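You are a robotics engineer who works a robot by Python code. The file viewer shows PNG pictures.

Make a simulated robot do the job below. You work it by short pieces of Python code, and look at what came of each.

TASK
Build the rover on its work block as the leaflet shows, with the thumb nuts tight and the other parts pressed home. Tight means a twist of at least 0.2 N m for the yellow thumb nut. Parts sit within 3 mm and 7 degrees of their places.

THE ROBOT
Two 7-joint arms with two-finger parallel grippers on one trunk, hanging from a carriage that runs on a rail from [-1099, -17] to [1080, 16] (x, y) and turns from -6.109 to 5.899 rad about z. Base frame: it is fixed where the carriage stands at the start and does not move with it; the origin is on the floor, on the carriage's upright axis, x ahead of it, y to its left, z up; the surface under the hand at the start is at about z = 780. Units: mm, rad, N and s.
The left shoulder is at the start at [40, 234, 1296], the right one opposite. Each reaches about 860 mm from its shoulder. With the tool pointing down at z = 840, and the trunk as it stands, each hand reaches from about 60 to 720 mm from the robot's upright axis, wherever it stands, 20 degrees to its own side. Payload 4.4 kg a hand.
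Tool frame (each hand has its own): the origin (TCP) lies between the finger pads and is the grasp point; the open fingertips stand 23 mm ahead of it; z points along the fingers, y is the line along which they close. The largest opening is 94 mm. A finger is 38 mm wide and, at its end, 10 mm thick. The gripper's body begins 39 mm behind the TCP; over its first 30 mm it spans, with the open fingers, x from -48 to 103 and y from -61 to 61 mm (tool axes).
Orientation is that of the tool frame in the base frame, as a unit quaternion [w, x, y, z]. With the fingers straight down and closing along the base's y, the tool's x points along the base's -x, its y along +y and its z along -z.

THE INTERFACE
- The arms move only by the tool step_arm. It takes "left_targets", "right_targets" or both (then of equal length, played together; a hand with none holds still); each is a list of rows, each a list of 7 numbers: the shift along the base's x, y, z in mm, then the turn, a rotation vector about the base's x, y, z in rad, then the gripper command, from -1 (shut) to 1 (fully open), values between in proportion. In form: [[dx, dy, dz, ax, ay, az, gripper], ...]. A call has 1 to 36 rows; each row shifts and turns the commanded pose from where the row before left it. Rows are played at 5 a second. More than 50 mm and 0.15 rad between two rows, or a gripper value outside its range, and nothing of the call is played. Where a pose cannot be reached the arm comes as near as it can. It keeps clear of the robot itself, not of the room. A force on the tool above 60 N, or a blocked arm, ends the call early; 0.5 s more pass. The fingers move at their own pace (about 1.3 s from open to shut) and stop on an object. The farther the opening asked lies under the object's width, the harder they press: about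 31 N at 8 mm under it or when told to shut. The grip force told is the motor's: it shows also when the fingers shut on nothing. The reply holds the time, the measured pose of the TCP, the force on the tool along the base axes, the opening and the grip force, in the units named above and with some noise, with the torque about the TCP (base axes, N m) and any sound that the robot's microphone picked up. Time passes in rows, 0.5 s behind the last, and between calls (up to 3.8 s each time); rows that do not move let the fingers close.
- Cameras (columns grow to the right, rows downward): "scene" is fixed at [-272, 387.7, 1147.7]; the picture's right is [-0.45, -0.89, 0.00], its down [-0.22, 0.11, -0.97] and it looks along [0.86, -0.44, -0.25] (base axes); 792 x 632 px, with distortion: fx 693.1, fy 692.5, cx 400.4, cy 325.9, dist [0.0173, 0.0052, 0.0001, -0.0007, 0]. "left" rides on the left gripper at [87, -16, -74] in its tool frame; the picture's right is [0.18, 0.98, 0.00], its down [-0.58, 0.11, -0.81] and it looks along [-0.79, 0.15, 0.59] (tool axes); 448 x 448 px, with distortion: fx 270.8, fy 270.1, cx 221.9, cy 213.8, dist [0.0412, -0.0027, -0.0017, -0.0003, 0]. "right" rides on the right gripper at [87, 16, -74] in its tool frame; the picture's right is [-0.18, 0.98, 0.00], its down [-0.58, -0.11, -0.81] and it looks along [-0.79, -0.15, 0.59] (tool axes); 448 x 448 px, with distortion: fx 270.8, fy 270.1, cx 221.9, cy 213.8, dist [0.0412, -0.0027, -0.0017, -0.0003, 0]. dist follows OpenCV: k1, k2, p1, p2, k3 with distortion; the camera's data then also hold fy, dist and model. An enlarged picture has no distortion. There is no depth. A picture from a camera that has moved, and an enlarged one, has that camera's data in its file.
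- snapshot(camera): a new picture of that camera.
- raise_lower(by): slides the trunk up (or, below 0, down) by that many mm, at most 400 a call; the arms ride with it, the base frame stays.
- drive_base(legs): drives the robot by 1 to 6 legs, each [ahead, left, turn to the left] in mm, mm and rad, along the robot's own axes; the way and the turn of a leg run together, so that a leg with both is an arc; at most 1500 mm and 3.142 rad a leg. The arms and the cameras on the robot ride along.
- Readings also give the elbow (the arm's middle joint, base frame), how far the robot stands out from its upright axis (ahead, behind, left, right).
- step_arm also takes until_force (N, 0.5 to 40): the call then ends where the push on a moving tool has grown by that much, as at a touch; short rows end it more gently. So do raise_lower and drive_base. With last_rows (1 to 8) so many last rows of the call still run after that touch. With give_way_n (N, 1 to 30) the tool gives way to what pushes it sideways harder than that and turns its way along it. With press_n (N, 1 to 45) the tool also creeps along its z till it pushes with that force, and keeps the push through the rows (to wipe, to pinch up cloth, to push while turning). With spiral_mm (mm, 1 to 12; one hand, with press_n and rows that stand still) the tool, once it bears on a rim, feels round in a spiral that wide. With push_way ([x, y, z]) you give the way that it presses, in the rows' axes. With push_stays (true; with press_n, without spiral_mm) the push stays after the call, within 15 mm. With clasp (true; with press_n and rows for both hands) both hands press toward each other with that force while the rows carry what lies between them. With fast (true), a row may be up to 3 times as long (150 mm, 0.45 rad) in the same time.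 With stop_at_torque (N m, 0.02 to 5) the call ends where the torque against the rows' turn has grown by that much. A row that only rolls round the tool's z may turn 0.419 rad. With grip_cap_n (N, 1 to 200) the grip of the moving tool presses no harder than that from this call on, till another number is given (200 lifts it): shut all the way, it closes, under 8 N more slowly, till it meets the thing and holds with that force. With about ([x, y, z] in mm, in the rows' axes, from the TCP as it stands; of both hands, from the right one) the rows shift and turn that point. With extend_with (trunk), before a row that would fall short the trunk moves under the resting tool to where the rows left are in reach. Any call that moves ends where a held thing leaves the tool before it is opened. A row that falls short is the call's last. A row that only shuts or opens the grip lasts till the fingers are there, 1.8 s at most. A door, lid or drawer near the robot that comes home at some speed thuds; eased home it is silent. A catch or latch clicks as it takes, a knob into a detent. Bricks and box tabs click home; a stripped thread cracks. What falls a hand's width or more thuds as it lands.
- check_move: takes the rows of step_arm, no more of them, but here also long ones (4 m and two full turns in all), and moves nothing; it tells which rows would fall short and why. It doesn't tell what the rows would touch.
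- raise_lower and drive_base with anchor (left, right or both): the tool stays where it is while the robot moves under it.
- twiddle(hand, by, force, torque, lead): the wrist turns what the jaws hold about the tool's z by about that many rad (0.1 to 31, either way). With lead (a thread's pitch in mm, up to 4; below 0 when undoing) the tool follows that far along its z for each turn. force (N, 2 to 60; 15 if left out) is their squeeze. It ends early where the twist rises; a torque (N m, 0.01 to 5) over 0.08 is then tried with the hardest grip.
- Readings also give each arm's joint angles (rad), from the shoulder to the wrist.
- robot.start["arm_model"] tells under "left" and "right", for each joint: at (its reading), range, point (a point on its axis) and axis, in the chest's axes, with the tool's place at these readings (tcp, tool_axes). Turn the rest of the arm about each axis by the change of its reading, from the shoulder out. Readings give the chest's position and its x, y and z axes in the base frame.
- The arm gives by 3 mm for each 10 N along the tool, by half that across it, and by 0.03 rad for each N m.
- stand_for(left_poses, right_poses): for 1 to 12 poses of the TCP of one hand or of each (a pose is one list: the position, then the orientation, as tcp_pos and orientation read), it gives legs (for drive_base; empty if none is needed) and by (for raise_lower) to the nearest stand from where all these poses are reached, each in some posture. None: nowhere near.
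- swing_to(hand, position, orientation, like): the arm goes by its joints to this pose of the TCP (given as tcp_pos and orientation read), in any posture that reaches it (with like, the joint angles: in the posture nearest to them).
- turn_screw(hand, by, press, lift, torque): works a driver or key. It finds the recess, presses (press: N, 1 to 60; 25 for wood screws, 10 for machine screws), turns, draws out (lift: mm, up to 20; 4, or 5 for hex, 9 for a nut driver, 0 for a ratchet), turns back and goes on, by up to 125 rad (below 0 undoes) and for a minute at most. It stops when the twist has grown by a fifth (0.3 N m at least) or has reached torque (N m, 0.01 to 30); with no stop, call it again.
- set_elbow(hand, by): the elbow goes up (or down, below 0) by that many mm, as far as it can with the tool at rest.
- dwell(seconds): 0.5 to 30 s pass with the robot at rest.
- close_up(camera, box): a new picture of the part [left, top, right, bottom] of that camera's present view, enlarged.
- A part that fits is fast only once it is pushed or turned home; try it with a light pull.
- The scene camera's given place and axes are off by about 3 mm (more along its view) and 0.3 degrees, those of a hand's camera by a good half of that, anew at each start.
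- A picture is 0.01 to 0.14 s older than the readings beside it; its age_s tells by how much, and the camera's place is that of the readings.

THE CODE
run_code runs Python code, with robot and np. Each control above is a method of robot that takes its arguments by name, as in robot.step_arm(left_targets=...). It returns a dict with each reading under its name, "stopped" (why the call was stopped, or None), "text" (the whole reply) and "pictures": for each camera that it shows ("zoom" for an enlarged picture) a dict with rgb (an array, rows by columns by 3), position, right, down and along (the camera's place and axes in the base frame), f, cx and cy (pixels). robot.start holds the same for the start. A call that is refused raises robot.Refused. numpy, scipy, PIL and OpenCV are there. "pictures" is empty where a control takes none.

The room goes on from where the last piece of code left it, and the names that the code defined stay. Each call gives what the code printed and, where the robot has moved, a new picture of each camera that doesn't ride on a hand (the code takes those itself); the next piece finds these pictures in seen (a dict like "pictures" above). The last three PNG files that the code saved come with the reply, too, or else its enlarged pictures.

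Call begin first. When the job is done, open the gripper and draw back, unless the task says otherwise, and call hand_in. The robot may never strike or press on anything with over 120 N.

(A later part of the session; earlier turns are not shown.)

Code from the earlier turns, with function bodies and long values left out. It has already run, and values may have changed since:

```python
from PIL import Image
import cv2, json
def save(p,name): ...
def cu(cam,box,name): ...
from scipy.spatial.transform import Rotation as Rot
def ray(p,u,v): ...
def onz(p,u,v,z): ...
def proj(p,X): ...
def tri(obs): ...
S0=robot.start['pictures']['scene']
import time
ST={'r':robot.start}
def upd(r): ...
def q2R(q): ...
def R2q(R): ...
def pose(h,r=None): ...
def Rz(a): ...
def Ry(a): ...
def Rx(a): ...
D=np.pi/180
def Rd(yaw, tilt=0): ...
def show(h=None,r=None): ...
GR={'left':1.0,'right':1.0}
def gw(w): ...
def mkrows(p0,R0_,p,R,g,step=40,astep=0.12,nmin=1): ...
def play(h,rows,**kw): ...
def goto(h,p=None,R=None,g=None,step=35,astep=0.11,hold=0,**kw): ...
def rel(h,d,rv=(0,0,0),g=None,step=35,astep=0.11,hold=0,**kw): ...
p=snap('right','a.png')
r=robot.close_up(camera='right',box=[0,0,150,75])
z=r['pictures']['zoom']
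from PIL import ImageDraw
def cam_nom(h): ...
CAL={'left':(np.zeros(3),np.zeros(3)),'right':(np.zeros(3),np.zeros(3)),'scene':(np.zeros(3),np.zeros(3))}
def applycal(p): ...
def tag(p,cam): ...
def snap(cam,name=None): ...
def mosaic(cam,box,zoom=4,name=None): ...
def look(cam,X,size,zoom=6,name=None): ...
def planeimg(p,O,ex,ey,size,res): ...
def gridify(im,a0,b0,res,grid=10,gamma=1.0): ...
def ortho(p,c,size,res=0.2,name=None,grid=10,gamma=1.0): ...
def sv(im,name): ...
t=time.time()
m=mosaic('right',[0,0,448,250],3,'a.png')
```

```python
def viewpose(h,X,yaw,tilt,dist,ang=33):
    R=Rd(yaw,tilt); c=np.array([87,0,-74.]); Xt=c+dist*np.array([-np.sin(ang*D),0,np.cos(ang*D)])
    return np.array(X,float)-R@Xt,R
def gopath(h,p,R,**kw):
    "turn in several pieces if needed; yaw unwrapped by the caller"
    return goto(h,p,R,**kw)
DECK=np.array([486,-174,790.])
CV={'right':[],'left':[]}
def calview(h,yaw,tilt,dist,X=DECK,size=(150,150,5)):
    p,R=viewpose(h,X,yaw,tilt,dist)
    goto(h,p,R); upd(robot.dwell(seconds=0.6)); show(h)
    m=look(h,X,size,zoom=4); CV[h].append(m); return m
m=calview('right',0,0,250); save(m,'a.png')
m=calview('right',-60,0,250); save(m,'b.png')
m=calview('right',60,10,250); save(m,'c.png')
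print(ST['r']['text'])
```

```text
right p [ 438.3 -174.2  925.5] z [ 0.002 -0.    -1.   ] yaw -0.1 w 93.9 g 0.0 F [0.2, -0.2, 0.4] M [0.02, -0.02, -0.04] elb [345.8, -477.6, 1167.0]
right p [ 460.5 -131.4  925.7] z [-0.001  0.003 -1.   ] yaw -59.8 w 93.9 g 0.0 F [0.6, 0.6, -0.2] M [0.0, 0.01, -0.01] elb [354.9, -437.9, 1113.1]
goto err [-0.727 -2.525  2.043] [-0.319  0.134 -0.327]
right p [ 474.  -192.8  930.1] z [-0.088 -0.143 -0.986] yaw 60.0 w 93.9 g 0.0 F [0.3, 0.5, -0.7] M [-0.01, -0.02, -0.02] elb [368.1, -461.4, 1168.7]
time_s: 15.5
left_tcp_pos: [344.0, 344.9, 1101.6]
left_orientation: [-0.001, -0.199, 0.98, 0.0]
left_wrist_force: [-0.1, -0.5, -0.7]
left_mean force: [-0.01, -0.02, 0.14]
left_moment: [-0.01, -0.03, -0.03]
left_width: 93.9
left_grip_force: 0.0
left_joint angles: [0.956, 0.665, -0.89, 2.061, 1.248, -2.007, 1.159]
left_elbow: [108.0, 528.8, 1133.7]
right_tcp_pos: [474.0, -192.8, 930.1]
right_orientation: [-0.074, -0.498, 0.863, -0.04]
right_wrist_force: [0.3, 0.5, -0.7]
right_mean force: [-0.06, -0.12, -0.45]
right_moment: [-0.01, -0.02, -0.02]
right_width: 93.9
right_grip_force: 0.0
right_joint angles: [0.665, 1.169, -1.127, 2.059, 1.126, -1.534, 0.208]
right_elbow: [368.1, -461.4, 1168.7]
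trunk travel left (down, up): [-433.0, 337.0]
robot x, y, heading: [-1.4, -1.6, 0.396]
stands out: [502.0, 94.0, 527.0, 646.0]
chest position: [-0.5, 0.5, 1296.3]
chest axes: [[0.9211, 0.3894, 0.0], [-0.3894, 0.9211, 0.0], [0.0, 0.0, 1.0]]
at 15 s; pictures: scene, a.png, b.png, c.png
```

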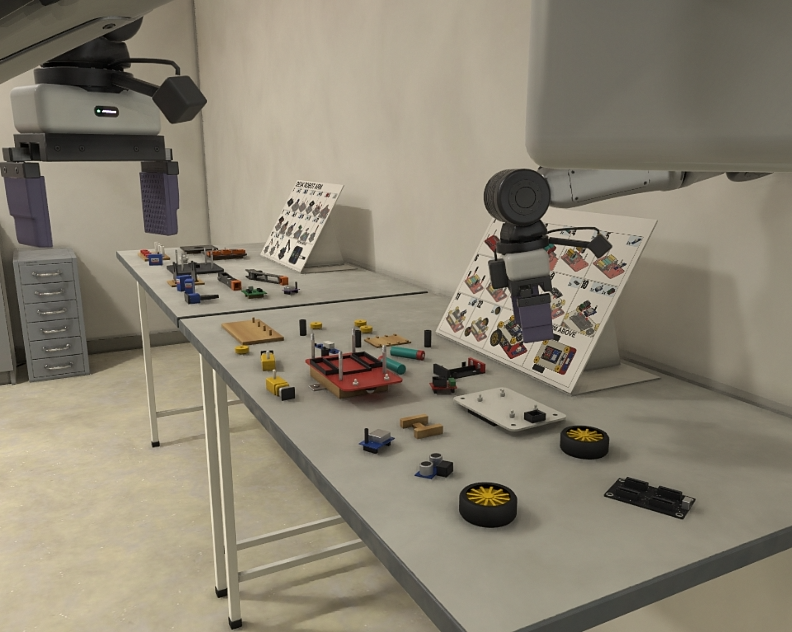

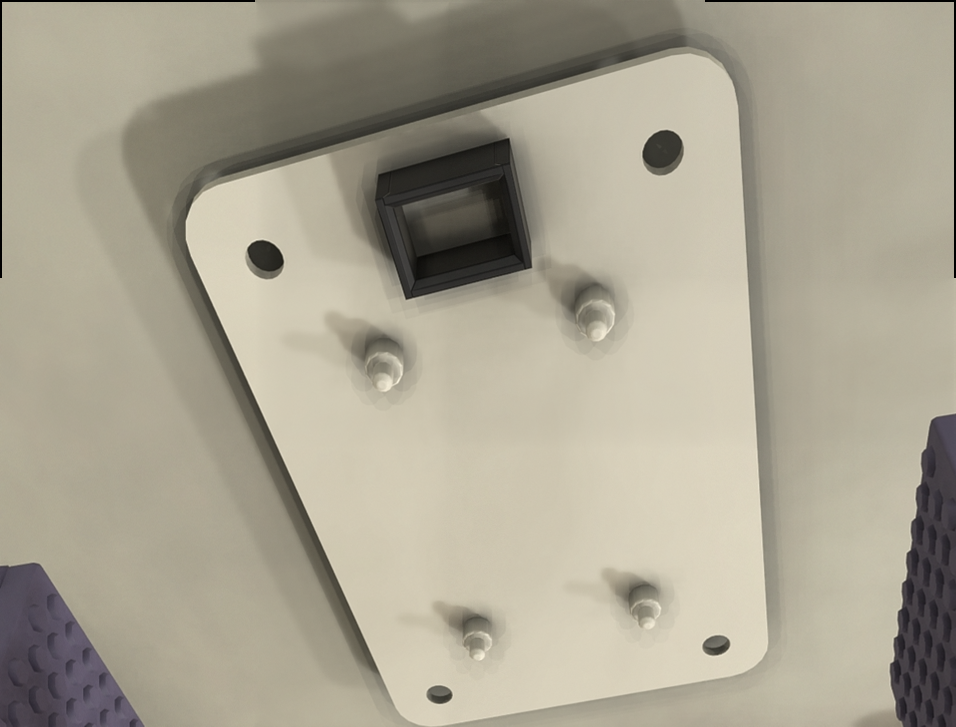

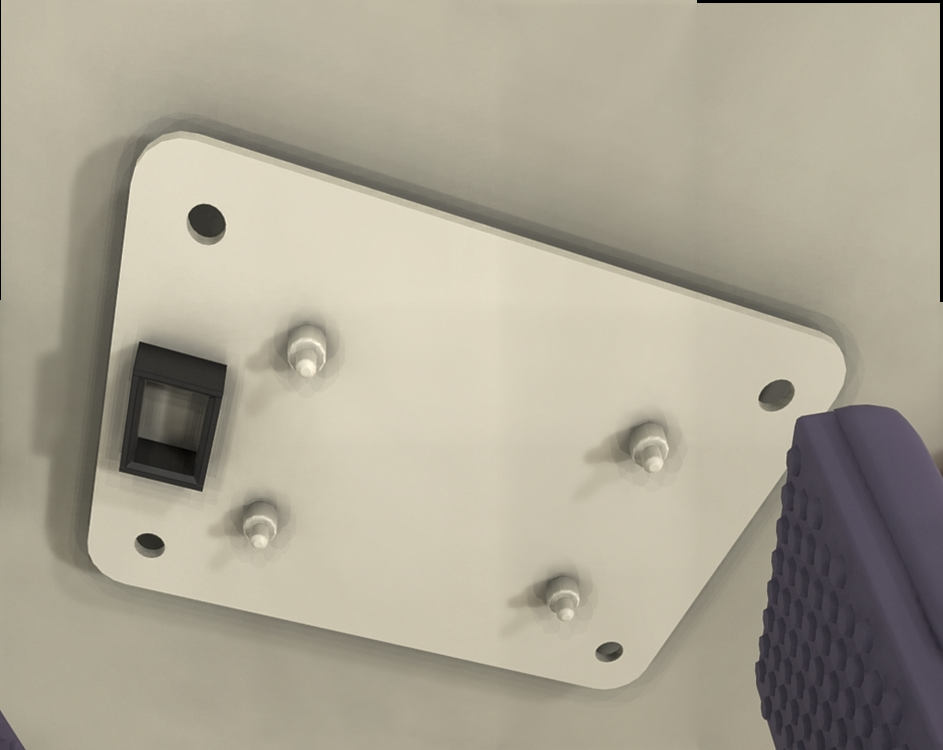

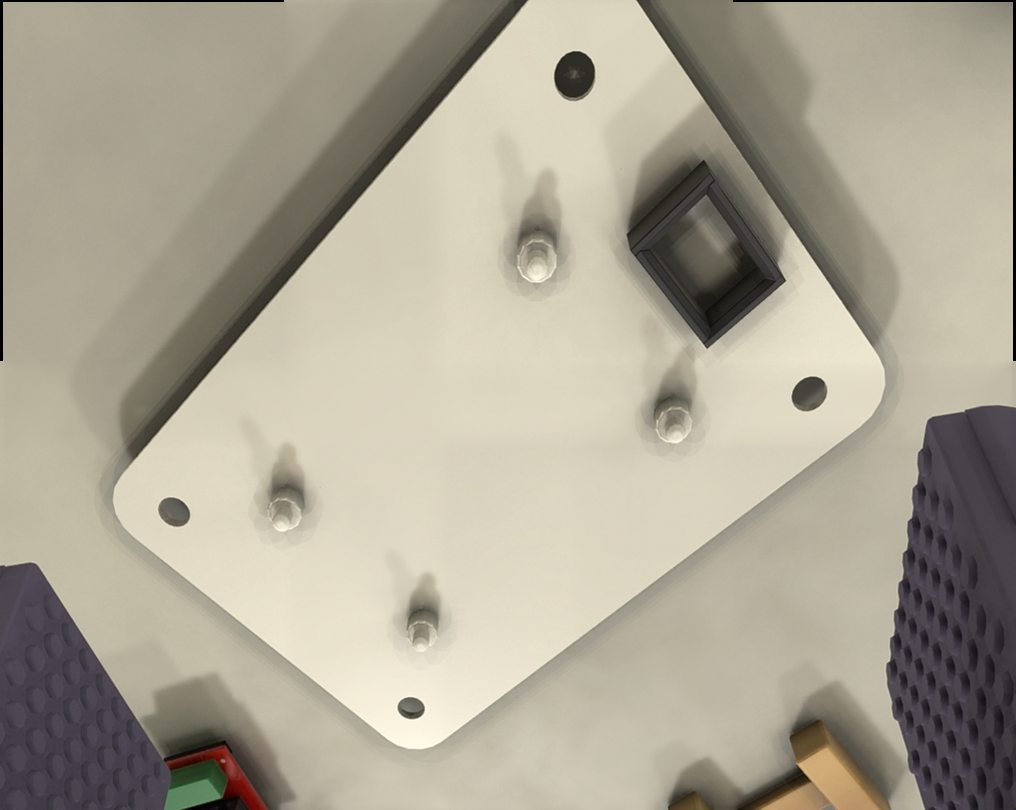

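```python
goto('right',[480,-150,970],Rd(60)); 
r=upd(robot.drive_base(legs=[[0,0,0.35]])); show()
m=calview('right',125,0,250); save(m,'a.png')
m=calview('right',180,20,250); save(m,'b.png')
print(ST['r']['text'])
```

```text
left p [ 202.6  443.6 1100.7] z [-0.001  0.002 -1.   ] yaw 43.2 w 93.9 g 0.1 F [-0.3, -0.7, 0.3] M [-0.02, 0.01, -0.03] elb [-85.0, 531.0, 1133.2]
right p [501.3  26.8 967.7] z [-0.    -0.006 -1.   ] yaw 80.4 w 93.9 g 0.0 F [0.1, -0.8, -1.5] M [0.01, -0.03, -0.01] elb [512.1, -295.3, 1173.5]
right p [ 513.9 -213.6  927.4] z [ 0.004 -0.    -1.   ] yaw 125.1 w 93.9 g 0.0 F [-0.7, 0.2, 0.6] M [0.01, 0.0, 0.0] elb [439.4, -422.0, 1333.6]
right p [ 486.6 -173.6  933.4] z [ 0.343 -0.005 -0.939] yaw 179.7 w 93.9 g 0.1 F [0.0, -0.6, 0.6] M [0.03, -0.01, 0.01] elb [450.9, -414.3, 1305.8]
time_s: 23.7
left_tcp_pos: [202.5, 443.5, 1100.7]
left_orientation: [0.0, -0.368, 0.93, 0.001]
left_wrist_force: [0.2, 1.1, 0.0]
left_mean force: [-0.18, -0.02, 0.07]
left_moment: [-0.01, -0.02, -0.01]
left_width: 93.9
left_grip_force: 0.0
left_joint angles: [0.96, 0.665, -0.888, 2.061, 1.251, -2.012, 1.161]
left_elbow: [-85.0, 531.0, 1133.2]
right_tcp_pos: [486.6, -173.6, 933.4]
right_orientation: [0.002, 0.985, -0.002, 0.174]
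right_wrist_force: [0.0, -0.6, 0.6]
right_mean force: [-0.01, -0.12, 0.08]
right_moment: [0.03, -0.01, 0.01]
right_width: 93.9
right_grip_force: 0.1
right_joint angles: [0.33, 1.677, -1.281, 2.382, 0.431, -0.998, -1.145]
right_elbow: [450.9, -414.3, 1305.8]
trunk travel left (down, up): [-432.0, 338.0]
robot x, y, heading: [-0.3, -0.4, 0.762]
stands out: [502.0, 94.0, 527.0, 682.0]
chest position: [-0.4, -0.4, 1295.4]
chest axes: [[0.7278, 0.6857, 0.0], [-0.6857, 0.7278, 0.0], [0.0, 0.0, 1.0]]
at 24 s; pictures: scene, a.png, b.png
```

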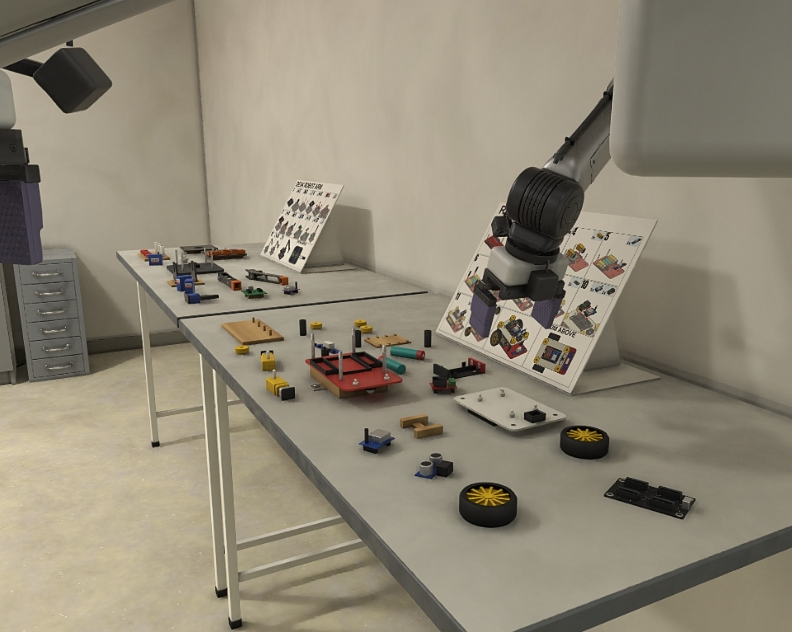

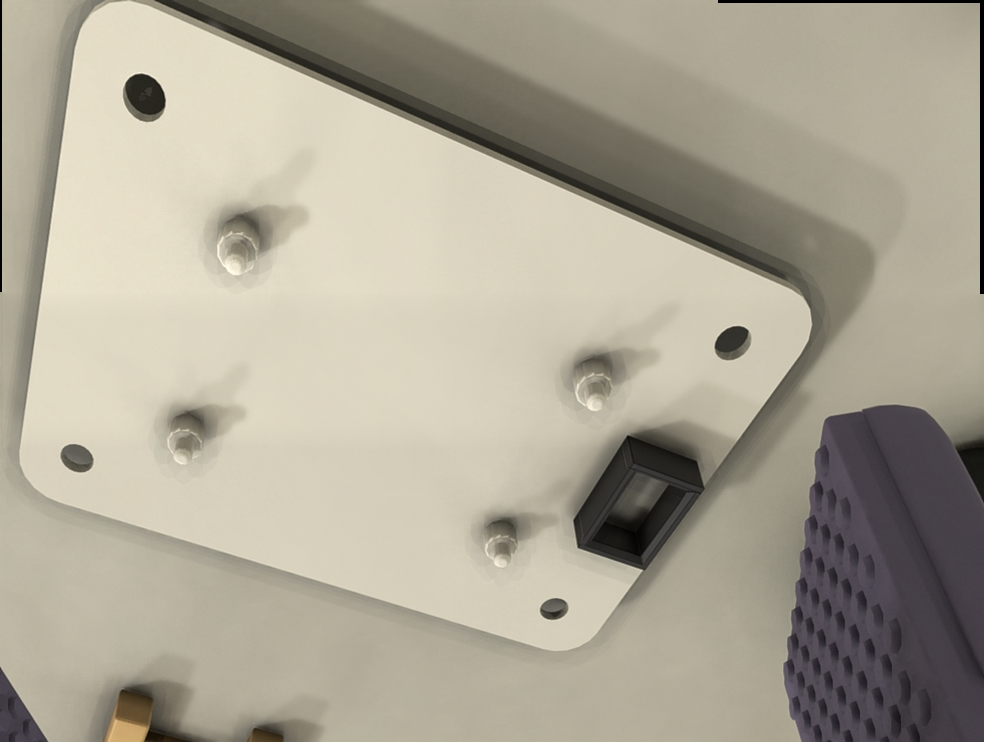

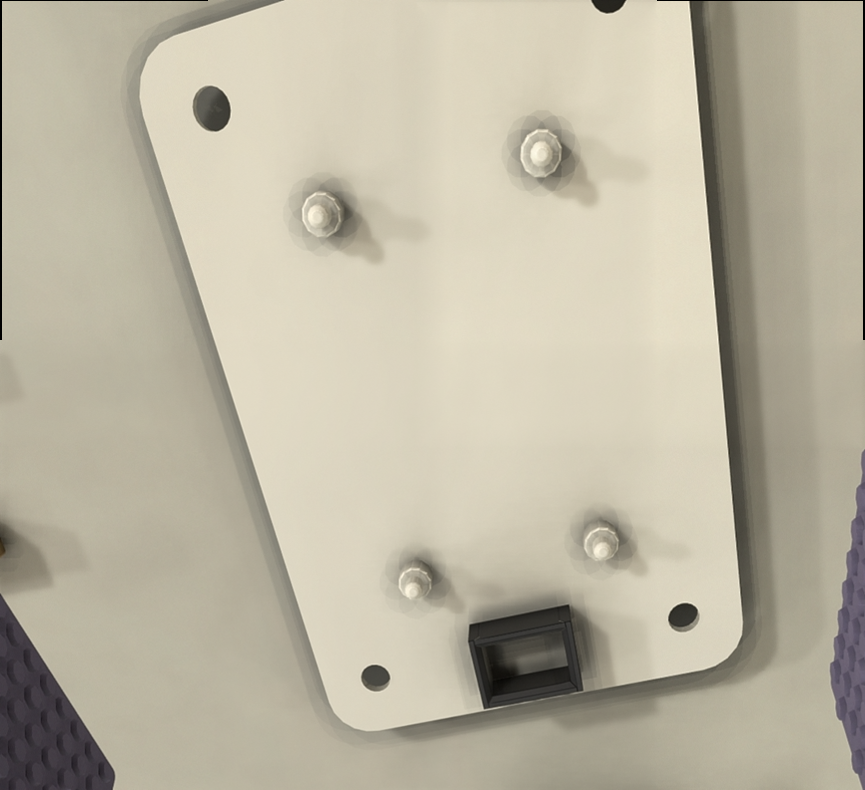

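```python
m=calview('right',170,-20,270)
m=calview('right',90,25,290)
m=calview('right',10,-20,270)
from scipy.optimize import least_squares
def holefit(m,uv,rad=40):
    u,v=int(round(uv[0])),int(round(uv[1])); H,W=m['rgb'].shape[:2]
    if u<30 or v<30 or u>W-30 or v>H-30: return None
    x0,y0=max(u-rad,0),max(v-rad,0); g=m['rgb'][y0:v+rad,x0:u+rad].astype(float).mean(2)
    bg=np.percentile(g,70); mask=(g<bg*0.8).astype(np.uint8)
    n,lab,st,cen=cv2.connectedComponentsWithStats(mask)
    best=None
    for i in range(1,n):
        if st[i,4]>150:
            d=np.linalg.norm(cen[i]-[u-x0,v-y0])
            if best is None or d<best[0]: best=(d,i)
    if best is None or best[0]>22: return None
    c=max(cv2.findContours((lab==best[1]).astype(np.uint8),cv2.RETR_EXTERNAL,cv2.CHAIN_APPROX_NONE)[0],key=len)
    e=cv2.fitEllipse(c)
    if abs(np.pi/4*e[1][0]*e[1][1]/cv2.contourArea(c)-1)>0.06: return None
    return np.array(e[0])+[x0,y0]
V=CV['right']
H0=[tri([(V[0],662,152),(V[1],207,223),(V[2],809,393)]),tri([(V[0],265,259),(V[1],150,545),(V[2],574,75)]),tri([(V[0],716,645),(V[1],776,395),(V[2],411,708)]),tri([(V[0],439,694),(V[1],609,651),(V[2],174,511)])]
print(H0)
HOL=np.array([x[0] for x in H0])
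def getobs(V):
    O=[]
    for i,m in enumerate(V):
        for j in range(4):
            uv=holefit(m,proj(m,HOL[j])[0])
            if uv is not None: O.append((i,j,uv))
    return O
def ba(views,prior=True):
    cams=[c for c in views if views[c]]; obs={c:getobs(views[c]) for c in cams}
    def res(x):
        P=x[:12].reshape(4,3); out=[]
        for k,c in enumerate(cams):
            CAL[c]=(x[12+6*k:15+6*k].copy(),x[15+6*k:18+6*k].copy())
            for m in views[c]: applycal(m)
            for i,j,uv in obs[c]:
                m=views[c][i]; out+=list((proj(m,P[j])[0]-uv)*np.linalg.norm(P[j]-m['position'])/m['f'])
        for k,c in enumerate(cams):
            out+=list(x[12+6*k:15+6*k]/1.5*0.25)+list(x[15+6*k:18+6*k]/0.003*0.25)
        return np.array(out)
    x0=np.r_[HOL.ravel(),np.zeros(6*len(cams))]
    r0=res(x0); s=least_squares(res,x0,x_scale=np.r_[np.ones(12),np.tile([1,1,1,.003,.003,.003],len(cams))]); rr=res(s.x)
    print('rms before %.3f after %.3f n=%d'%(r0.std(),rr.std(),len(rr)))
    k=0
    for c in cams:
        for i,j,uv in obs[c]:
            print(c,i,j,rr[k:k+2].round(2),end=' | '); k+=2
        print(); print(c,CAL[c][0],np.degrees(CAL[c][1]))
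    return s.x[:12].reshape(4,3)
P=ba(CV); print(P); print([np.linalg.norm(P[a]-P[b]) for a,b in[(0,1),(2,3),(0,2),(1,3),(0,3),(1,2)]])
```

```text
right p [ 592.7 -193.3  914.8] z [-0.34   0.061 -0.938] yaw 170.1 w 93.9 g 0.2 F [0.2, -0.1, -0.2] M [0.01, 0.02, -0.01] elb [468.8, -395.1, 1260.1]
right p [ 485.8 -166.2  970.8] z [ 0.006 -0.42  -0.908] yaw 90.3 w 93.9 g 0.1 F [0.3, -0.3, -0.7] M [0.0, 0.0, 0.01] elb [468.6, -391.3, 1261.9]
goto err [-20.719  -3.753  -8.491] [  5.529  -5.47  -12.691]
right p [ 399.9 -189.1  921.3] z [ 0.237  0.031 -0.971] yaw 22.8 w 93.9 g 0.2 F [0.3, 0.0, 1.3] M [0.0, 0.01, 0.0] elb [449.2, -415.9, 1304.6]
[(array([ 436.165, -142.086,  791.922]), [0.6, 1.24, 0.92]), (array([ 440.495, -215.45 ,  792.241]), [0.84, 1.36, 1.0]), (array([ 553.123, -135.078,  792.385]), [0.62, 1.35, 1.03]), (array([ 557.544, -208.524,  792.162]), [0.62, 1.51, 1.24])]
rms before 0.748 after 0.479 n=68
right 0 0 [-0.1   0.44] | right 0 1 [-0.09  0.42] | right 0 2 [0.04 0.33] | right 0 3 [0.01 0.25] | right 1 0 [-0.69 -0.74] | right 1 1 [-0.69 -0.77] | right 1 2 [-0.73 -0.88] | right 1 3 [-0.75 -0.96] | right 2 0 [0.38 0.49] | right 2 1 [0.35 0.54] | right 2 2 [0.39 0.63] | right 2 3 [0.41 0.7 ] | right 3 0 [-0.36 -0.48] | right 3 1 [-0.14 -0.61] | right 3 2 [-0.81 -0.61] | right 3 3 [-0.76 -0.86] | right 4 0 [-0.   -0.01] | right 4 1 [0.04 0.04] | right 4 2 [-0.16 -0.17] | right 5 0 [ 1.12 -0.1 ] | right 5 1 [1.   0.14] | right 5 2 [1.04 0.28] | right 5 3 [0.75 0.64] | right 6 0 [-0.11  0.21] | right 6 1 [0.08 0.23] | right 6 2 [-0.12  0.2 ] | right 6 3 [-0.    0.22] | right 7 0 [-0.1   0.24] | right 7 1 [0.06 0.21] | right 7 2 [-0.06  0.03] | right 7 3 [ 0.04 -0.02] | 
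right [-0.834  0.332  1.029] [ 0.019  0.145 -0.245]
[[ 436.028 -142.729  793.566]
 [ 440.643 -215.464  793.67 ]
 [ 552.059 -135.243  793.566]
 [ 556.606 -207.967  793.656]]
[np.float64(72.88080612011102), np.float64(72.866192263072), np.float64(116.27267439172773), np.float64(116.20559877815646), np.float64(137.09560171717033), np.float64(137.2915180044603)]
at 34 s; pictures: scene, 108_zoom.png, 109_zoom.png, 110_zoom.png
```

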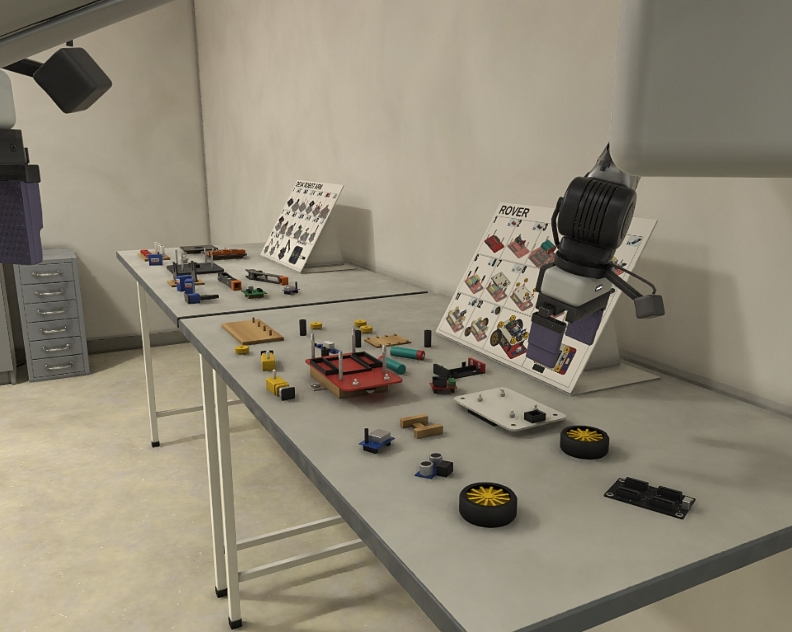

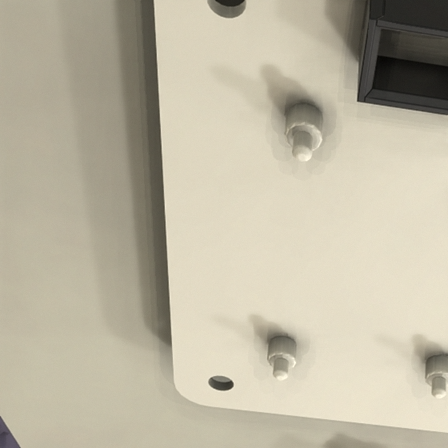

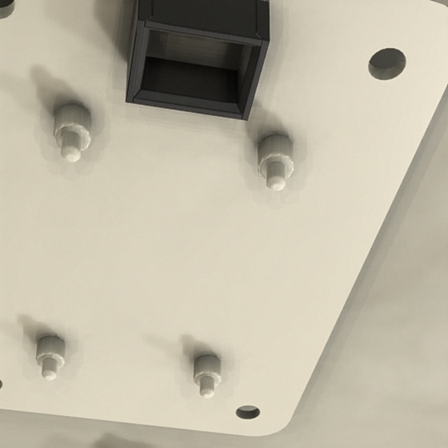

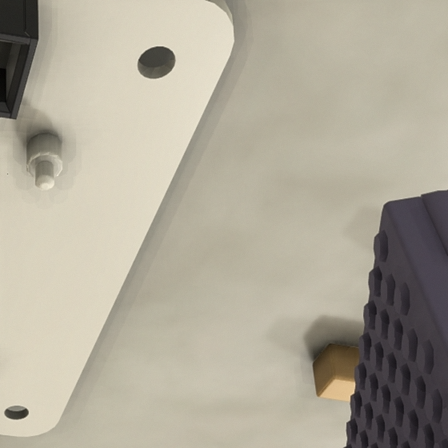

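```python
CAL['right']=(CAL['right'][0].copy(),CAL['right'][1].copy())
goto('right',[470,-60,1000],Rd(25)); show()
def stand(x,hd,**kw):
    x0,y0,h0=ST['r']['robot x, y, heading']
    d=x-x0; a=0.01514-h0
    legs=[]
    if abs(d)>3: legs.append([d*np.cos(a),d*np.sin(a),0])
    if abs(hd-h0)>0.01: legs.append([0,0,hd-h0])
    if legs:
        r=upd(robot.drive_base(legs=legs,**kw)); print('stand',r['robot x, y, heading'],r['stopped'])
stand(0,0.55); show()
stand(200,0.55); show()
c=robot.check_move(right_targets=[[-100,0,-100,0,0,0,1]]); print(c)
```

```text
goto err [ 65.1 120.1  75. ] [-1.476 12.496  1.537]
left p [ 202.4  443.4 1100.5] z [-0.001  0.002 -1.   ] yaw 43.2 w 93.9 g 0.2 F [0.1, 0.0, -0.3] M [0.01, 0.03, 0.0] elb [-85.0, 531.0, 1133.2]
right p [ 404.9 -180.1  925. ] z [ 0.217  0.023 -0.976] yaw 23.1 w 93.9 g 0.1 F [-0.1, 0.0, 0.5] M [-0.02, 0.01, 0.02] elb [449.0, -412.0, 1302.9]
stand [-2.7, 2.0, 0.631] stopped in leg 1: the robot was blocked (the scanner: something stands in an arm's way); the commanded pose is now the measured one
left p [ 256.8  414.9 1100.9] z [-0.003  0.001 -1.   ] yaw 36.1 w 93.9 g 0.0 F [0.1, -0.2, 0.0] M [-0.01, 0.0, -0.02] elb [-14.6, 539.4, 1133.8]
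right p [ 378.5 -229.1  925.5] z [ 0.215 -0.003 -0.977] yaw 15.9 w 93.9 g 0.0 F [-0.1, -0.5, -0.8] M [-0.01, -0.04, -0.03] elb [394.0, -465.5, 1301.2]
STOPPED: stopped in leg 1: the robot was blocked (the scanner: something stands in an arm's way); the commanded pose is now the measured one
stand [202.4, 4.4, 0.623] stopped in leg 2: the robot was blocked (the scanner: something stands in an arm's way); the commanded pose is now the measured one
left p [ 460.3  417.7 1101.5] z [ 0.  0. -1.] yaw 35.7 w 93.9 g 0.1 F [0.4, 0.9, 0.3] M [-0.02, 0.01, -0.03] elb [189.9, 544.1, 1132.3]
right p [ 580.7 -229.6  925.3] z [ 0.22  -0.007 -0.976] yaw 15.6 w 93.9 g 0.1 F [0.1, 1.1, -0.5] M [0.0, 0.01, -0.01] elb [595.4, -466.5, 1301.1]
STOPPED: stopped in leg 2: the robot was blocked (the scanner: something stands in an arm's way); the commanded pose is now the measured one
{'stopped': None, 'text': 'every row is in reach', 'every row is in reach': '', 'pictures': {}}
at 41 s; pictures: scene
```

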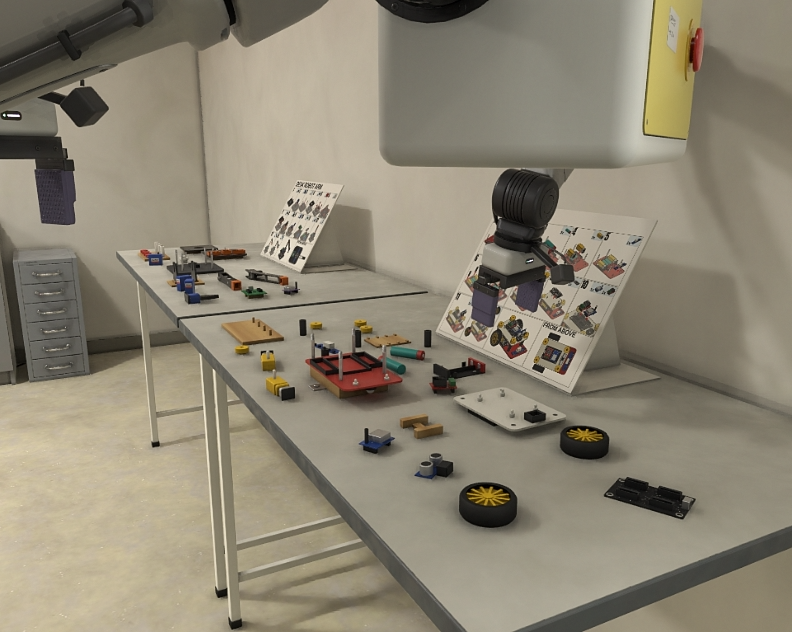

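```python
print(ST['r']['right_joint angles'])
class Halt(Exception): pass
def chk(h,rows):
    for i in range(0,1):
        c=robot.check_move(**{h+'_targets':rows[:36]})
        if 'every row is in reach' not in c['text']: return c['text']
    return None
def play(h,rows,okstop=False,check=True,**kw):
    if check:
        t=chk(h,rows)
        if t: raise Halt('check: '+t)
    r=None
    for i in range(0,len(rows),36):
        r=upd(robot.step_arm(**{h+'_targets':rows[i:i+36]},**kw))
        GR[h]=rows[min(i+35,len(rows)-1)][6]
        snd=[k+': '+str(v) for k,v in r.items() if 'sound' in k or 'hear' in k or 'micro' in k]
        if snd: print('SOUND',snd)
        if r['stopped']:
            print('STOPPED:',r['stopped'])
            if not(okstop or 'until_force' in kw or 'spiral_mm' in kw or 'stop_at_torque' in kw): raise Halt(r['stopped'])
            break
    return r
def goto(h,p=None,R=None,g=None,step=35,astep=0.11,hold=0,**kw):
    p0,Ra=pose(h)
    if p is None: p=p0
    if R is None: R=Ra
    if g is None: g=GR[h]
    rows=mkrows(p0,Ra,p,R,g,step,astep)+[[0,0,0,0,0,0,g]]*hold
    r=play(h,rows,**kw)
    p1,R1=pose(h)
    e=np.array(p)-p1; ea=Rot.from_matrix(R@R1.T).as_rotvec()
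    if (np.linalg.norm(e)>7 or np.linalg.norm(ea)>0.05) and not (set(kw)-{'grip_cap_n','check'}):
        print(r['text']); raise Halt('goto err %s %s'%(e,np.degrees(ea)))
    return r
def stand(x,hd,**kw):
    x0,y0,h0=ST['r']['robot x, y, heading']
    d=x-x0; a=0.01514-h0
    legs=[]
    if abs(d)>3: legs.append([d*np.cos(a),d*np.sin(a),0])
    if abs(hd-h0)>0.01: legs.append([0,0,hd-h0])
    if legs:
        r=upd(robot.drive_base(legs=legs,**kw)); print('stand',r['robot x, y, heading'],r['stopped'])
        if r['stopped']: raise Halt(r['stopped'])
goto('right',[660,-120,950],Rd(20)); print(ST['r']['text'])
```

```text
[0.269, 1.669, -1.396, 2.51, 0.318, -0.998, 1.712]
time_s: 42.5
left_tcp_pos: [460.4, 417.8, 1101.6]
left_orientation: [0.0, -0.307, 0.952, 0.0]
left_wrist_force: [-0.6, -0.5, -0.4]
left_moment: [0.01, 0.01, -0.01]
left_width: 93.9
left_grip_force: 0.1
left_joint angles: [0.96, 0.665, -0.888, 2.061, 1.251, -2.012, 1.161]
left_elbow: [189.9, 544.1, 1132.3]
right_tcp_pos: [661.2, -119.0, 950.8]
right_orientation: [-0.004, -0.171, 0.985, 0.0]
right_wrist_force: [0.1, 0.0, 1.2]
right_moment: [0.01, -0.01, 0.04]
right_width: 93.9
right_grip_force: 0.1
right_joint angles: [0.524, 1.398, -1.098, 2.302, 1.068, -1.271, 1.22]
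right_elbow: [633.6, -426.2, 1222.1]
right joints allow a turn about the tool's z of: [1.745, -4.189]
trunk travel left (down, up): [-432.0, 338.0]
robot x, y, heading: [202.5, 4.4, 0.623]
stands out: [502.0, 94.0, 527.0, 672.0]
chest position: [202.0, 1.9, 1295.4]
chest axes: [[0.8108, 0.5854, 0.0], [-0.5854, 0.8108, 0.0], [0.0, 0.0, 1.0]]
stops so far: 2
at 42 s; pictures: scene
```

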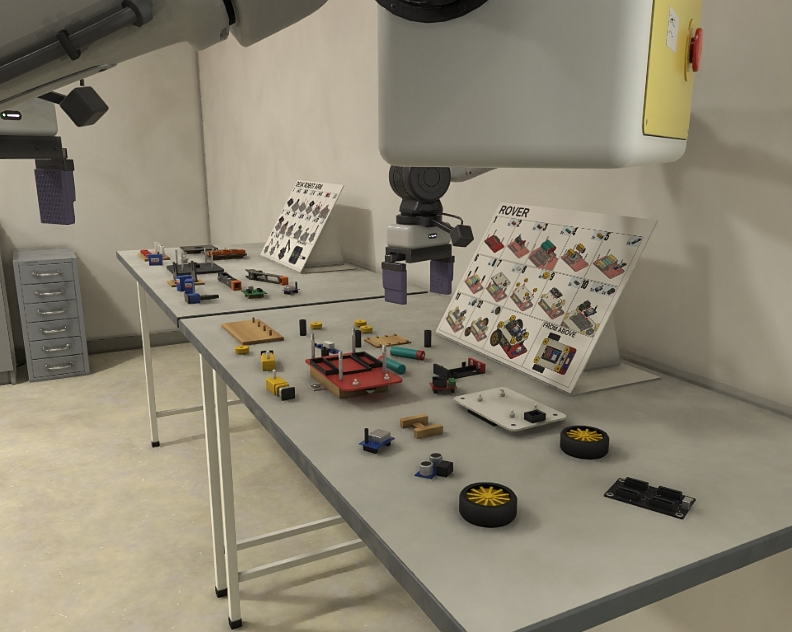

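```python
def view(h,X,yaw,tilt,dist,size,zoom=5,ang=33,name=None):
    p,R=viewpose(h,X,yaw,tilt,dist,ang)
    goto(h,p,R); upd(robot.dwell(seconds=0.5)); show(h)
    return look(h,X,size,zoom=zoom,name=name)
BX=[715,-22,825]
B1=view('right',BX,10,10,290,(180,110,60),name='a.png')
B2=view('right',BX,90,10,290,(180,110,60),name='b.png')
B3=view('right',BX,180,10,290,(180,110,60),name='c.png')
```

```text
right p [ 672.1  -29.6 1003.1] z [-0.166 -0.023 -0.986] yaw 10.1 w 93.9 g 0.1 F [-0.2, 0.1, 0.1] M [-0.02, -0.04, -0.01] elb [672.4, -350.0, 1170.1]
right p [ 716.3  -61.5 1004.6] z [ 0.004 -0.171 -0.985] yaw 89.8 w 93.9 g 0.1 F [0.1, -0.2, -0.1] M [-0.01, 0.03, -0.02] elb [675.3, -357.9, 1193.3]
right p [ 755.2  -24.3 1002.6] z [ 0.177  0.002 -0.984] yaw -179.9 w 93.9 g 0.0 F [-0.8, 0.4, 0.0] M [-0.01, -0.01, -0.01] elb [688.3, -348.7, 1201.4]
at 52 s; pictures: scene, a.png, b.png, c.png
```

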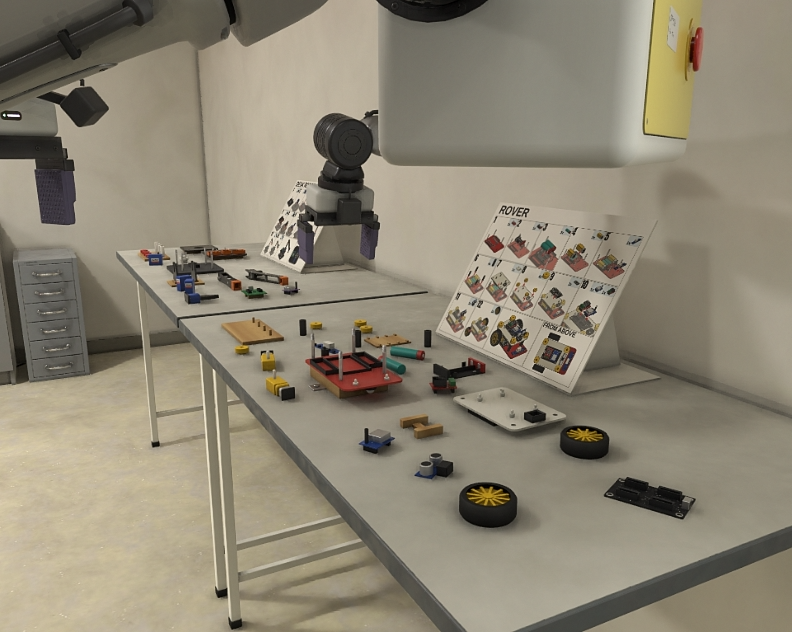

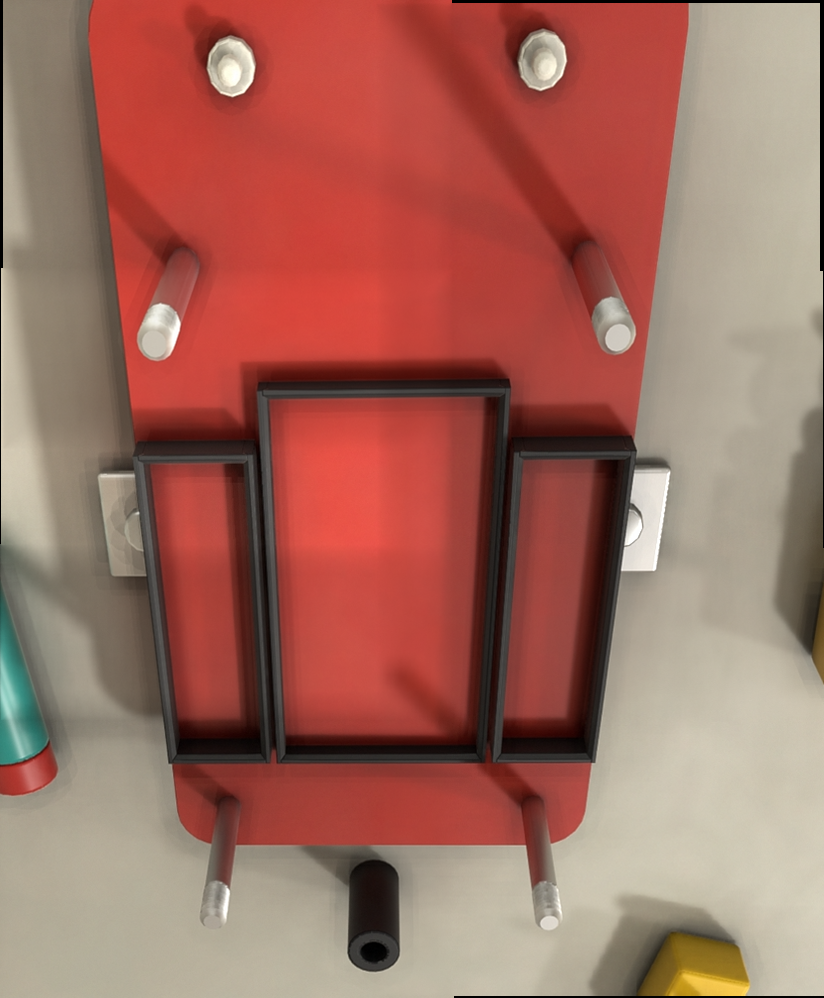

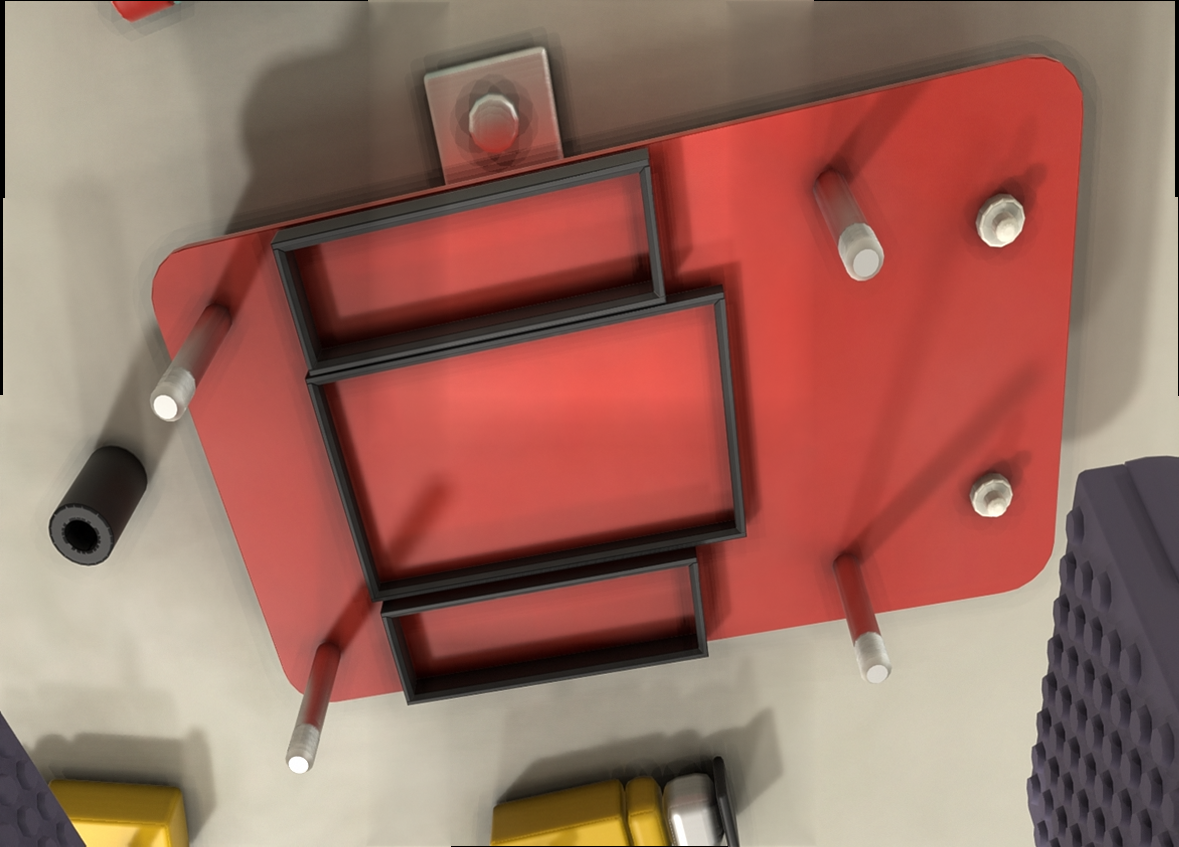

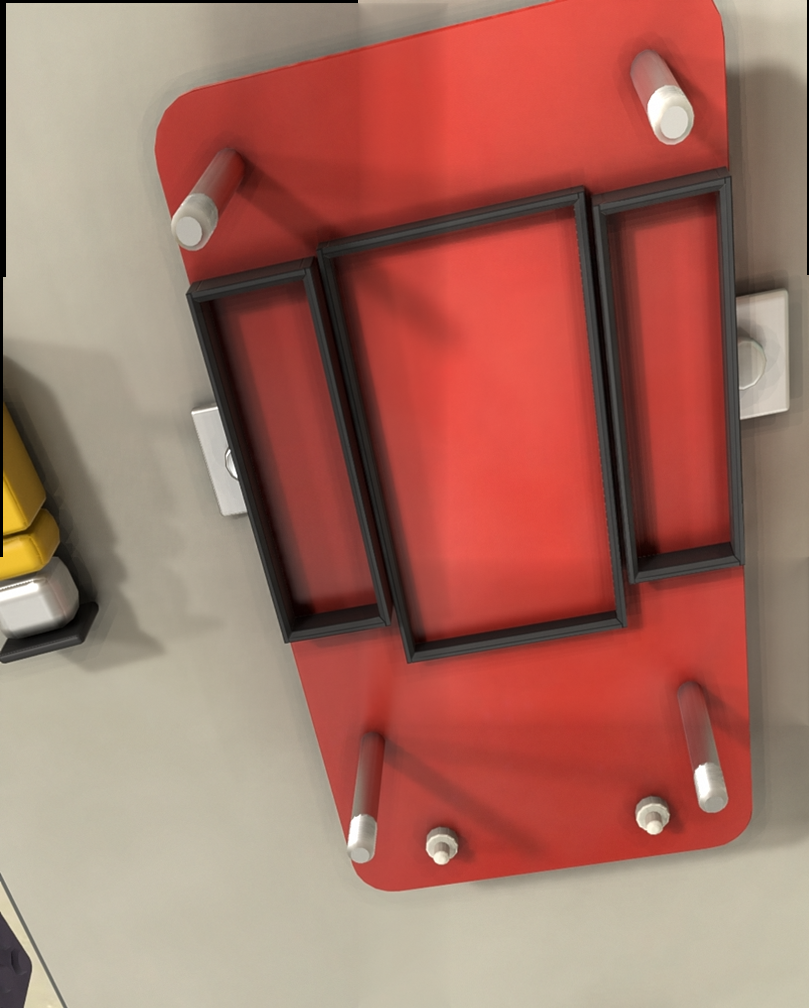

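```python
F={'postF-':[(B1,155,342),(B2,866,262),(B3,713,801)],
'postF+':[(B1,617,337),(B2,877,673),(B3,360,855)],
'postR-':[(B1,213,921),(B2,165,406),(B3,675,122)],
'postR+':[(B1,548,923),(B2,299,764),(B3,189,231)],
'peg-':[(B1,230,73),(B2,1005,228),(B3,654,828)],
'peg+':[(B1,545,68),(B2,996,505),(B3,441,859)],
'midF-':[(B1,258,390),(B2,724,295),(B3,627,628)],
'midF+':[(B1,510,387),(B2,745,537),(B3,408,662)],
'midR-':[(B1,277,762),(B2,306,379),(B3,585,192)],
'midR+':[(B1,488,762),(B2,372,600),(B3,318,250)],
'mF--':[(B1,134,456),(B2,650,164),(B3,743,564)],
'mF-+':[(B1,255,454),(B2,666,303),(B3,630,583)],
'mR--':[(B1,168,763),(B2,272,245),(B3,731,176)],
'mF++':[(B1,636,450),(B2,708,656),(B3,284,643)],
'mR++':[(B1,596,762),(B2,408,704),(B3,186,295)],
'mR+-':[(B1,493,762),(B2,381,612),(B3,314,266)],
'spacer':[(B1,374,950),(B2,81,534)],
}
G={}
for k,o in F.items():
    G[k],e=tri(o); print(k,G[k].round(1),e)
```

```text
postF- [667.7 -61.2 856.5] [0.7, 0.22, 0.89]
postF+ [666.1  11.3 857.4] [0.77, 0.16, 0.91]
postR- [783.6 -58.8 857.4] [0.99, 0.2, 1.06]
postR+ [782.   13.7 857.8] [0.78, 0.23, 1.0]
peg- [638.1 -51.1 819.8] [1.06, 0.36, 0.96]
peg+ [637.   -0.1 820.3] [1.06, 0.29, 0.85]
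midF- [687.7 -48.2 817.4] [0.92, 0.33, 1.17]
midF+ [686.8  -0.7 816.9] [0.88, 0.43, 1.22]
midR- [768.7 -46.6 817.2] [0.97, 0.33, 1.24]
midR+ [767.8   1.2 816.7] [1.59, 0.17, 1.5]
mF-- [699.  -72.2 820.2] [0.69, 0.42, 1.09]
mF-+ [698.5 -49.2 819.7] [1.13, 0.22, 1.33]
mR-- [767.5 -71.1 820.3] [0.74, 0.34, 1.05]
mF++ [696.9  24.2 819.9] [0.8, 0.25, 1.0]
mR++ [765.3  25.7 820. ] [1.14, 0.12, 1.22]
mR+- [765.9   2.2 820. ] [1.36, 0.33, 1.67]
spacer [827.2 -21.9 813. ] [0.15, 0.15]
at 52 s; pictures: none, as the robot has not moved
```

```python
L=[]
for i in range(8):
    upd(robot.dwell(seconds=0.5))
    z=robot.close_up(camera='right',box=[150,20,225,95])['pictures']['zoom']; z=tag(z,'right'); L.append(z)
g0=cv2.cvtColor(L[0]['rgb'],cv2.COLOR_RGB2GRAY).astype(np.float32)
for z in L:
    g=cv2.cvtColor(z['rgb'],cv2.COLOR_RGB2GRAY).astype(np.float32)
    s,_=cv2.phaseCorrelate(g0,g)
    print(z['pos_raw'],np.degrees(Rot.from_matrix(z['R_raw']@L[0]['R_raw'].T).as_rotvec()),np.round(s,2),z['tcp'][0])
print(repr(z['pos_raw']),z['R_raw'].tolist())
print(ST['r']['text'])
```

```text
[ 826.4  -39.5 1091.7] [0. 0. 0.] [0. 0.] [ 755.1  -24.2 1002.6]
[ 826.4  -39.5 1091.7] [-0.002 -0.    -0.002] [0.03 0.01] [ 755.1  -24.2 1002.6]
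[ 826.5  -39.5 1091.7] [-0.    -0.004 -0.004] [0.02 0.14] [ 755.2  -24.2 1002.6]
[ 826.5  -39.5 1091.7] [-0.002 -0.004 -0.005] [-0.09  0.15] [ 755.2  -24.3 1002.6]
[ 826.5  -39.5 1091.7] [-0.001 -0.006 -0.007] [-0.08  0.21] [ 755.2  -24.3 1002.6]
[ 826.5  -39.5 1091.7] [-0.002 -0.004 -0.002] [-0.02  0.14] [ 755.2  -24.3 1002.6]
[ 826.5  -39.5 1091.7] [-0.002 -0.004 -0.002] [-0.07  0.13] [ 755.2  -24.3 1002.6]
[ 826.5  -39.5 1091.7] [-0.    -0.004 -0.004] [-0.06  0.15] [ 755.2  -24.3 1002.6]
array([ 826.5,  -39.5, 1091.7]) [[-0.17941989685644608, -0.7152919607677207, -0.6754005563168359], [-0.9831775699261645, 0.10650122071541944, 0.14838920439239392], [-0.034210621246981175, 0.6906626534330592, -0.722367449811175]]
time_s: 55.8
left_tcp_pos: [460.3, 417.7, 1101.5]
left_orientation: [0.0, -0.307, 0.952, 0.0]
left_wrist_force: [-0.3, -1.2, 0.5]
left_mean force: [-0.21, 0.17, -0.12]
left_moment: [0.01, 0.02, 0.02]
left_width: 93.9
left_grip_force: 0.2
left_joint angles: [0.96, 0.665, -0.888, 2.061, 1.251, -2.011, 1.161]
left_elbow: [189.8, 541.4, 1134.3]
right_tcp_pos: [755.2, -24.3, 1002.6]
right_orientation: [-0.001, 0.996, 0.0, 0.089]
right_wrist_force: [0.2, 0.3, -0.2]
right_mean force: [0.1, -0.38, -0.1]
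right_moment: [-0.01, 0.04, -0.02]
right_width: 93.9
right_grip_force: 0.1
right_joint angles: [0.963, 1.164, -1.253, 2.103, 1.068, -1.473, -1.585]
right_elbow: [688.3, -348.7, 1201.4]
trunk travel left (down, up): [-432.0, 338.0]
robot x, y, heading: [202.4, 4.4, 0.623]
stands out: [508.0, 94.0, 527.0, 642.0]
chest position: [201.9, 3.4, 1295.1]
chest axes: [[0.8107, 0.5854, 0.0], [-0.5854, 0.8107, 0.0], [0.0, 0.0, 1.0]]
stops so far: 2
at 56 s; pictures: scene, 165_zoom.png, 167_zoom.png, 169_zoom.png
```

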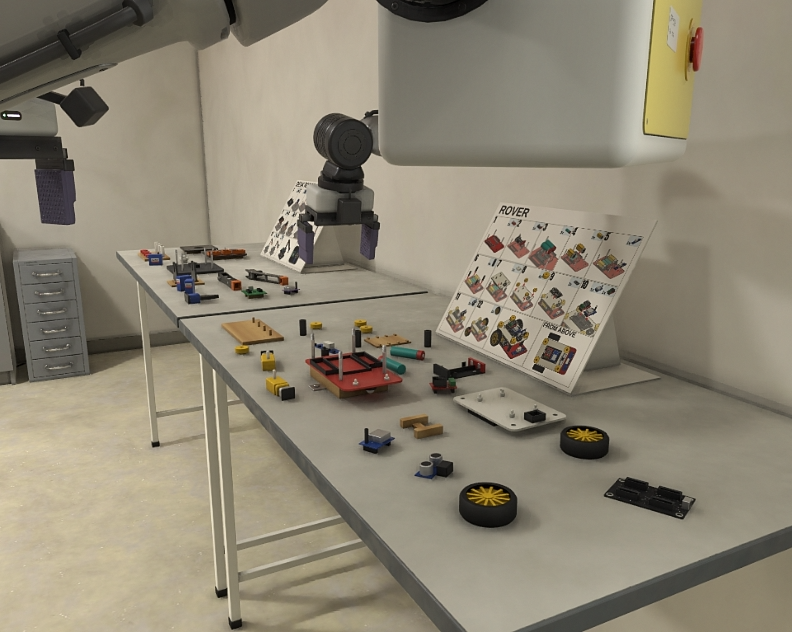

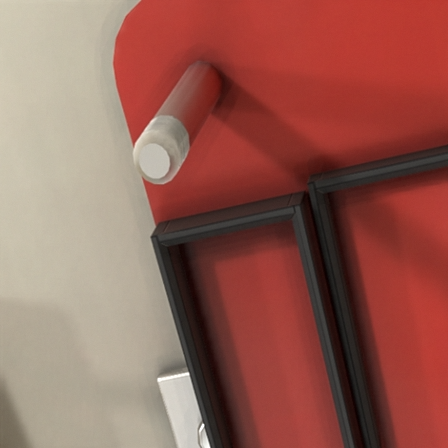

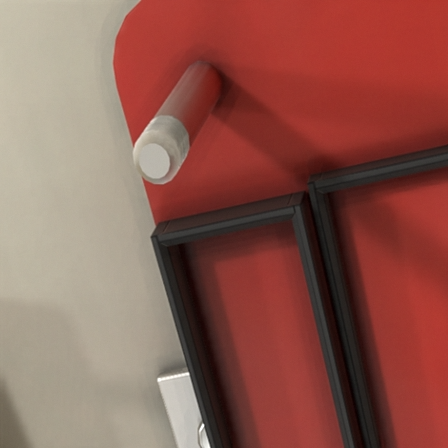

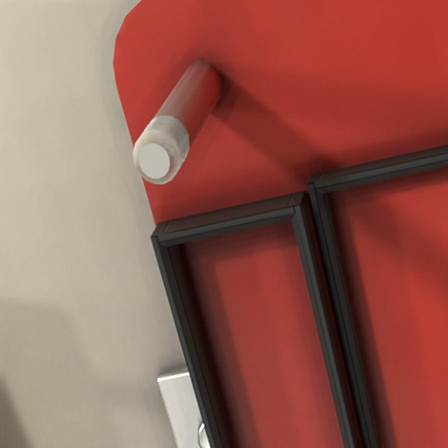

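```python
def grip(h,g=None,w=None,**kw):
    if w is not None: g=gw(w)
    r=play(h,[[0,0,0,0,0,0,g]]*1,check=False,**kw)
    r=play(h,[[0,0,0,0,0,0,g]]*2,check=False)
    print(h,'width',r[h+'_width'],'grip',r[h+'_grip_force'],'F',r[h+'_wrist_force']); return r
MNT={}
for h,s in (('right',1),('left',-1)):
    Ms=[];ps=[]
def toolpic(p):
    "same picture with the camera given in the tool frame"
    h=p['cam']; Rm,tm=MNT[h]; q=dict(p); q['R_raw']=Rm; q['pos_raw']=tm; return applycal(q)
allv=CV['right']+[B1,B2,B3]+L
Rs=[v['tcp'][1].T@v['R_raw'] for v in allv]; ts=[v['tcp'][1].T@(v['pos_raw']-v['tcp'][0]) for v in allv]
Rm=Rot.from_matrix(np.array(Rs)).mean().as_matrix(); print(Rm,np.mean(ts,0),np.std(ts,0))
MNT['right']=(Rm,np.mean(ts,0))
FP=[]
for w in (94,60):
    r=grip('right',w=w); m=mosaic('right',[40,80,420,250],4); m['w']=r['right_width']; FP.append(m)
ims=[]
for m in FP:
    t=toolpic(m); row=[]
    for s in (-1,1):
        row.append(gridify(planeimg(t,[0,s*m['w']/2,0],[1,0,0],[0,0,-1],(56,60),0.12),0,0,0.12,10,0.6))
    ims.append(np.hstack(row))
sv(np.vstack(ims),'a.png'); save(FP[1],'b.png')
```

```text
[[-0.183 -0.582 -0.793]
 [ 0.983 -0.108 -0.148]
 [ 0.001 -0.806  0.592]] [ 86.281  15.545 -74.476] [0.657 0.766 0.647]
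right width 93.9 grip 0.0 F [0.7, -0.7, 0.5]
right width 60.2 grip 0.0 F [0.3, -0.1, -0.2]
at 58 s; pictures: scene, a.png, b.png
```

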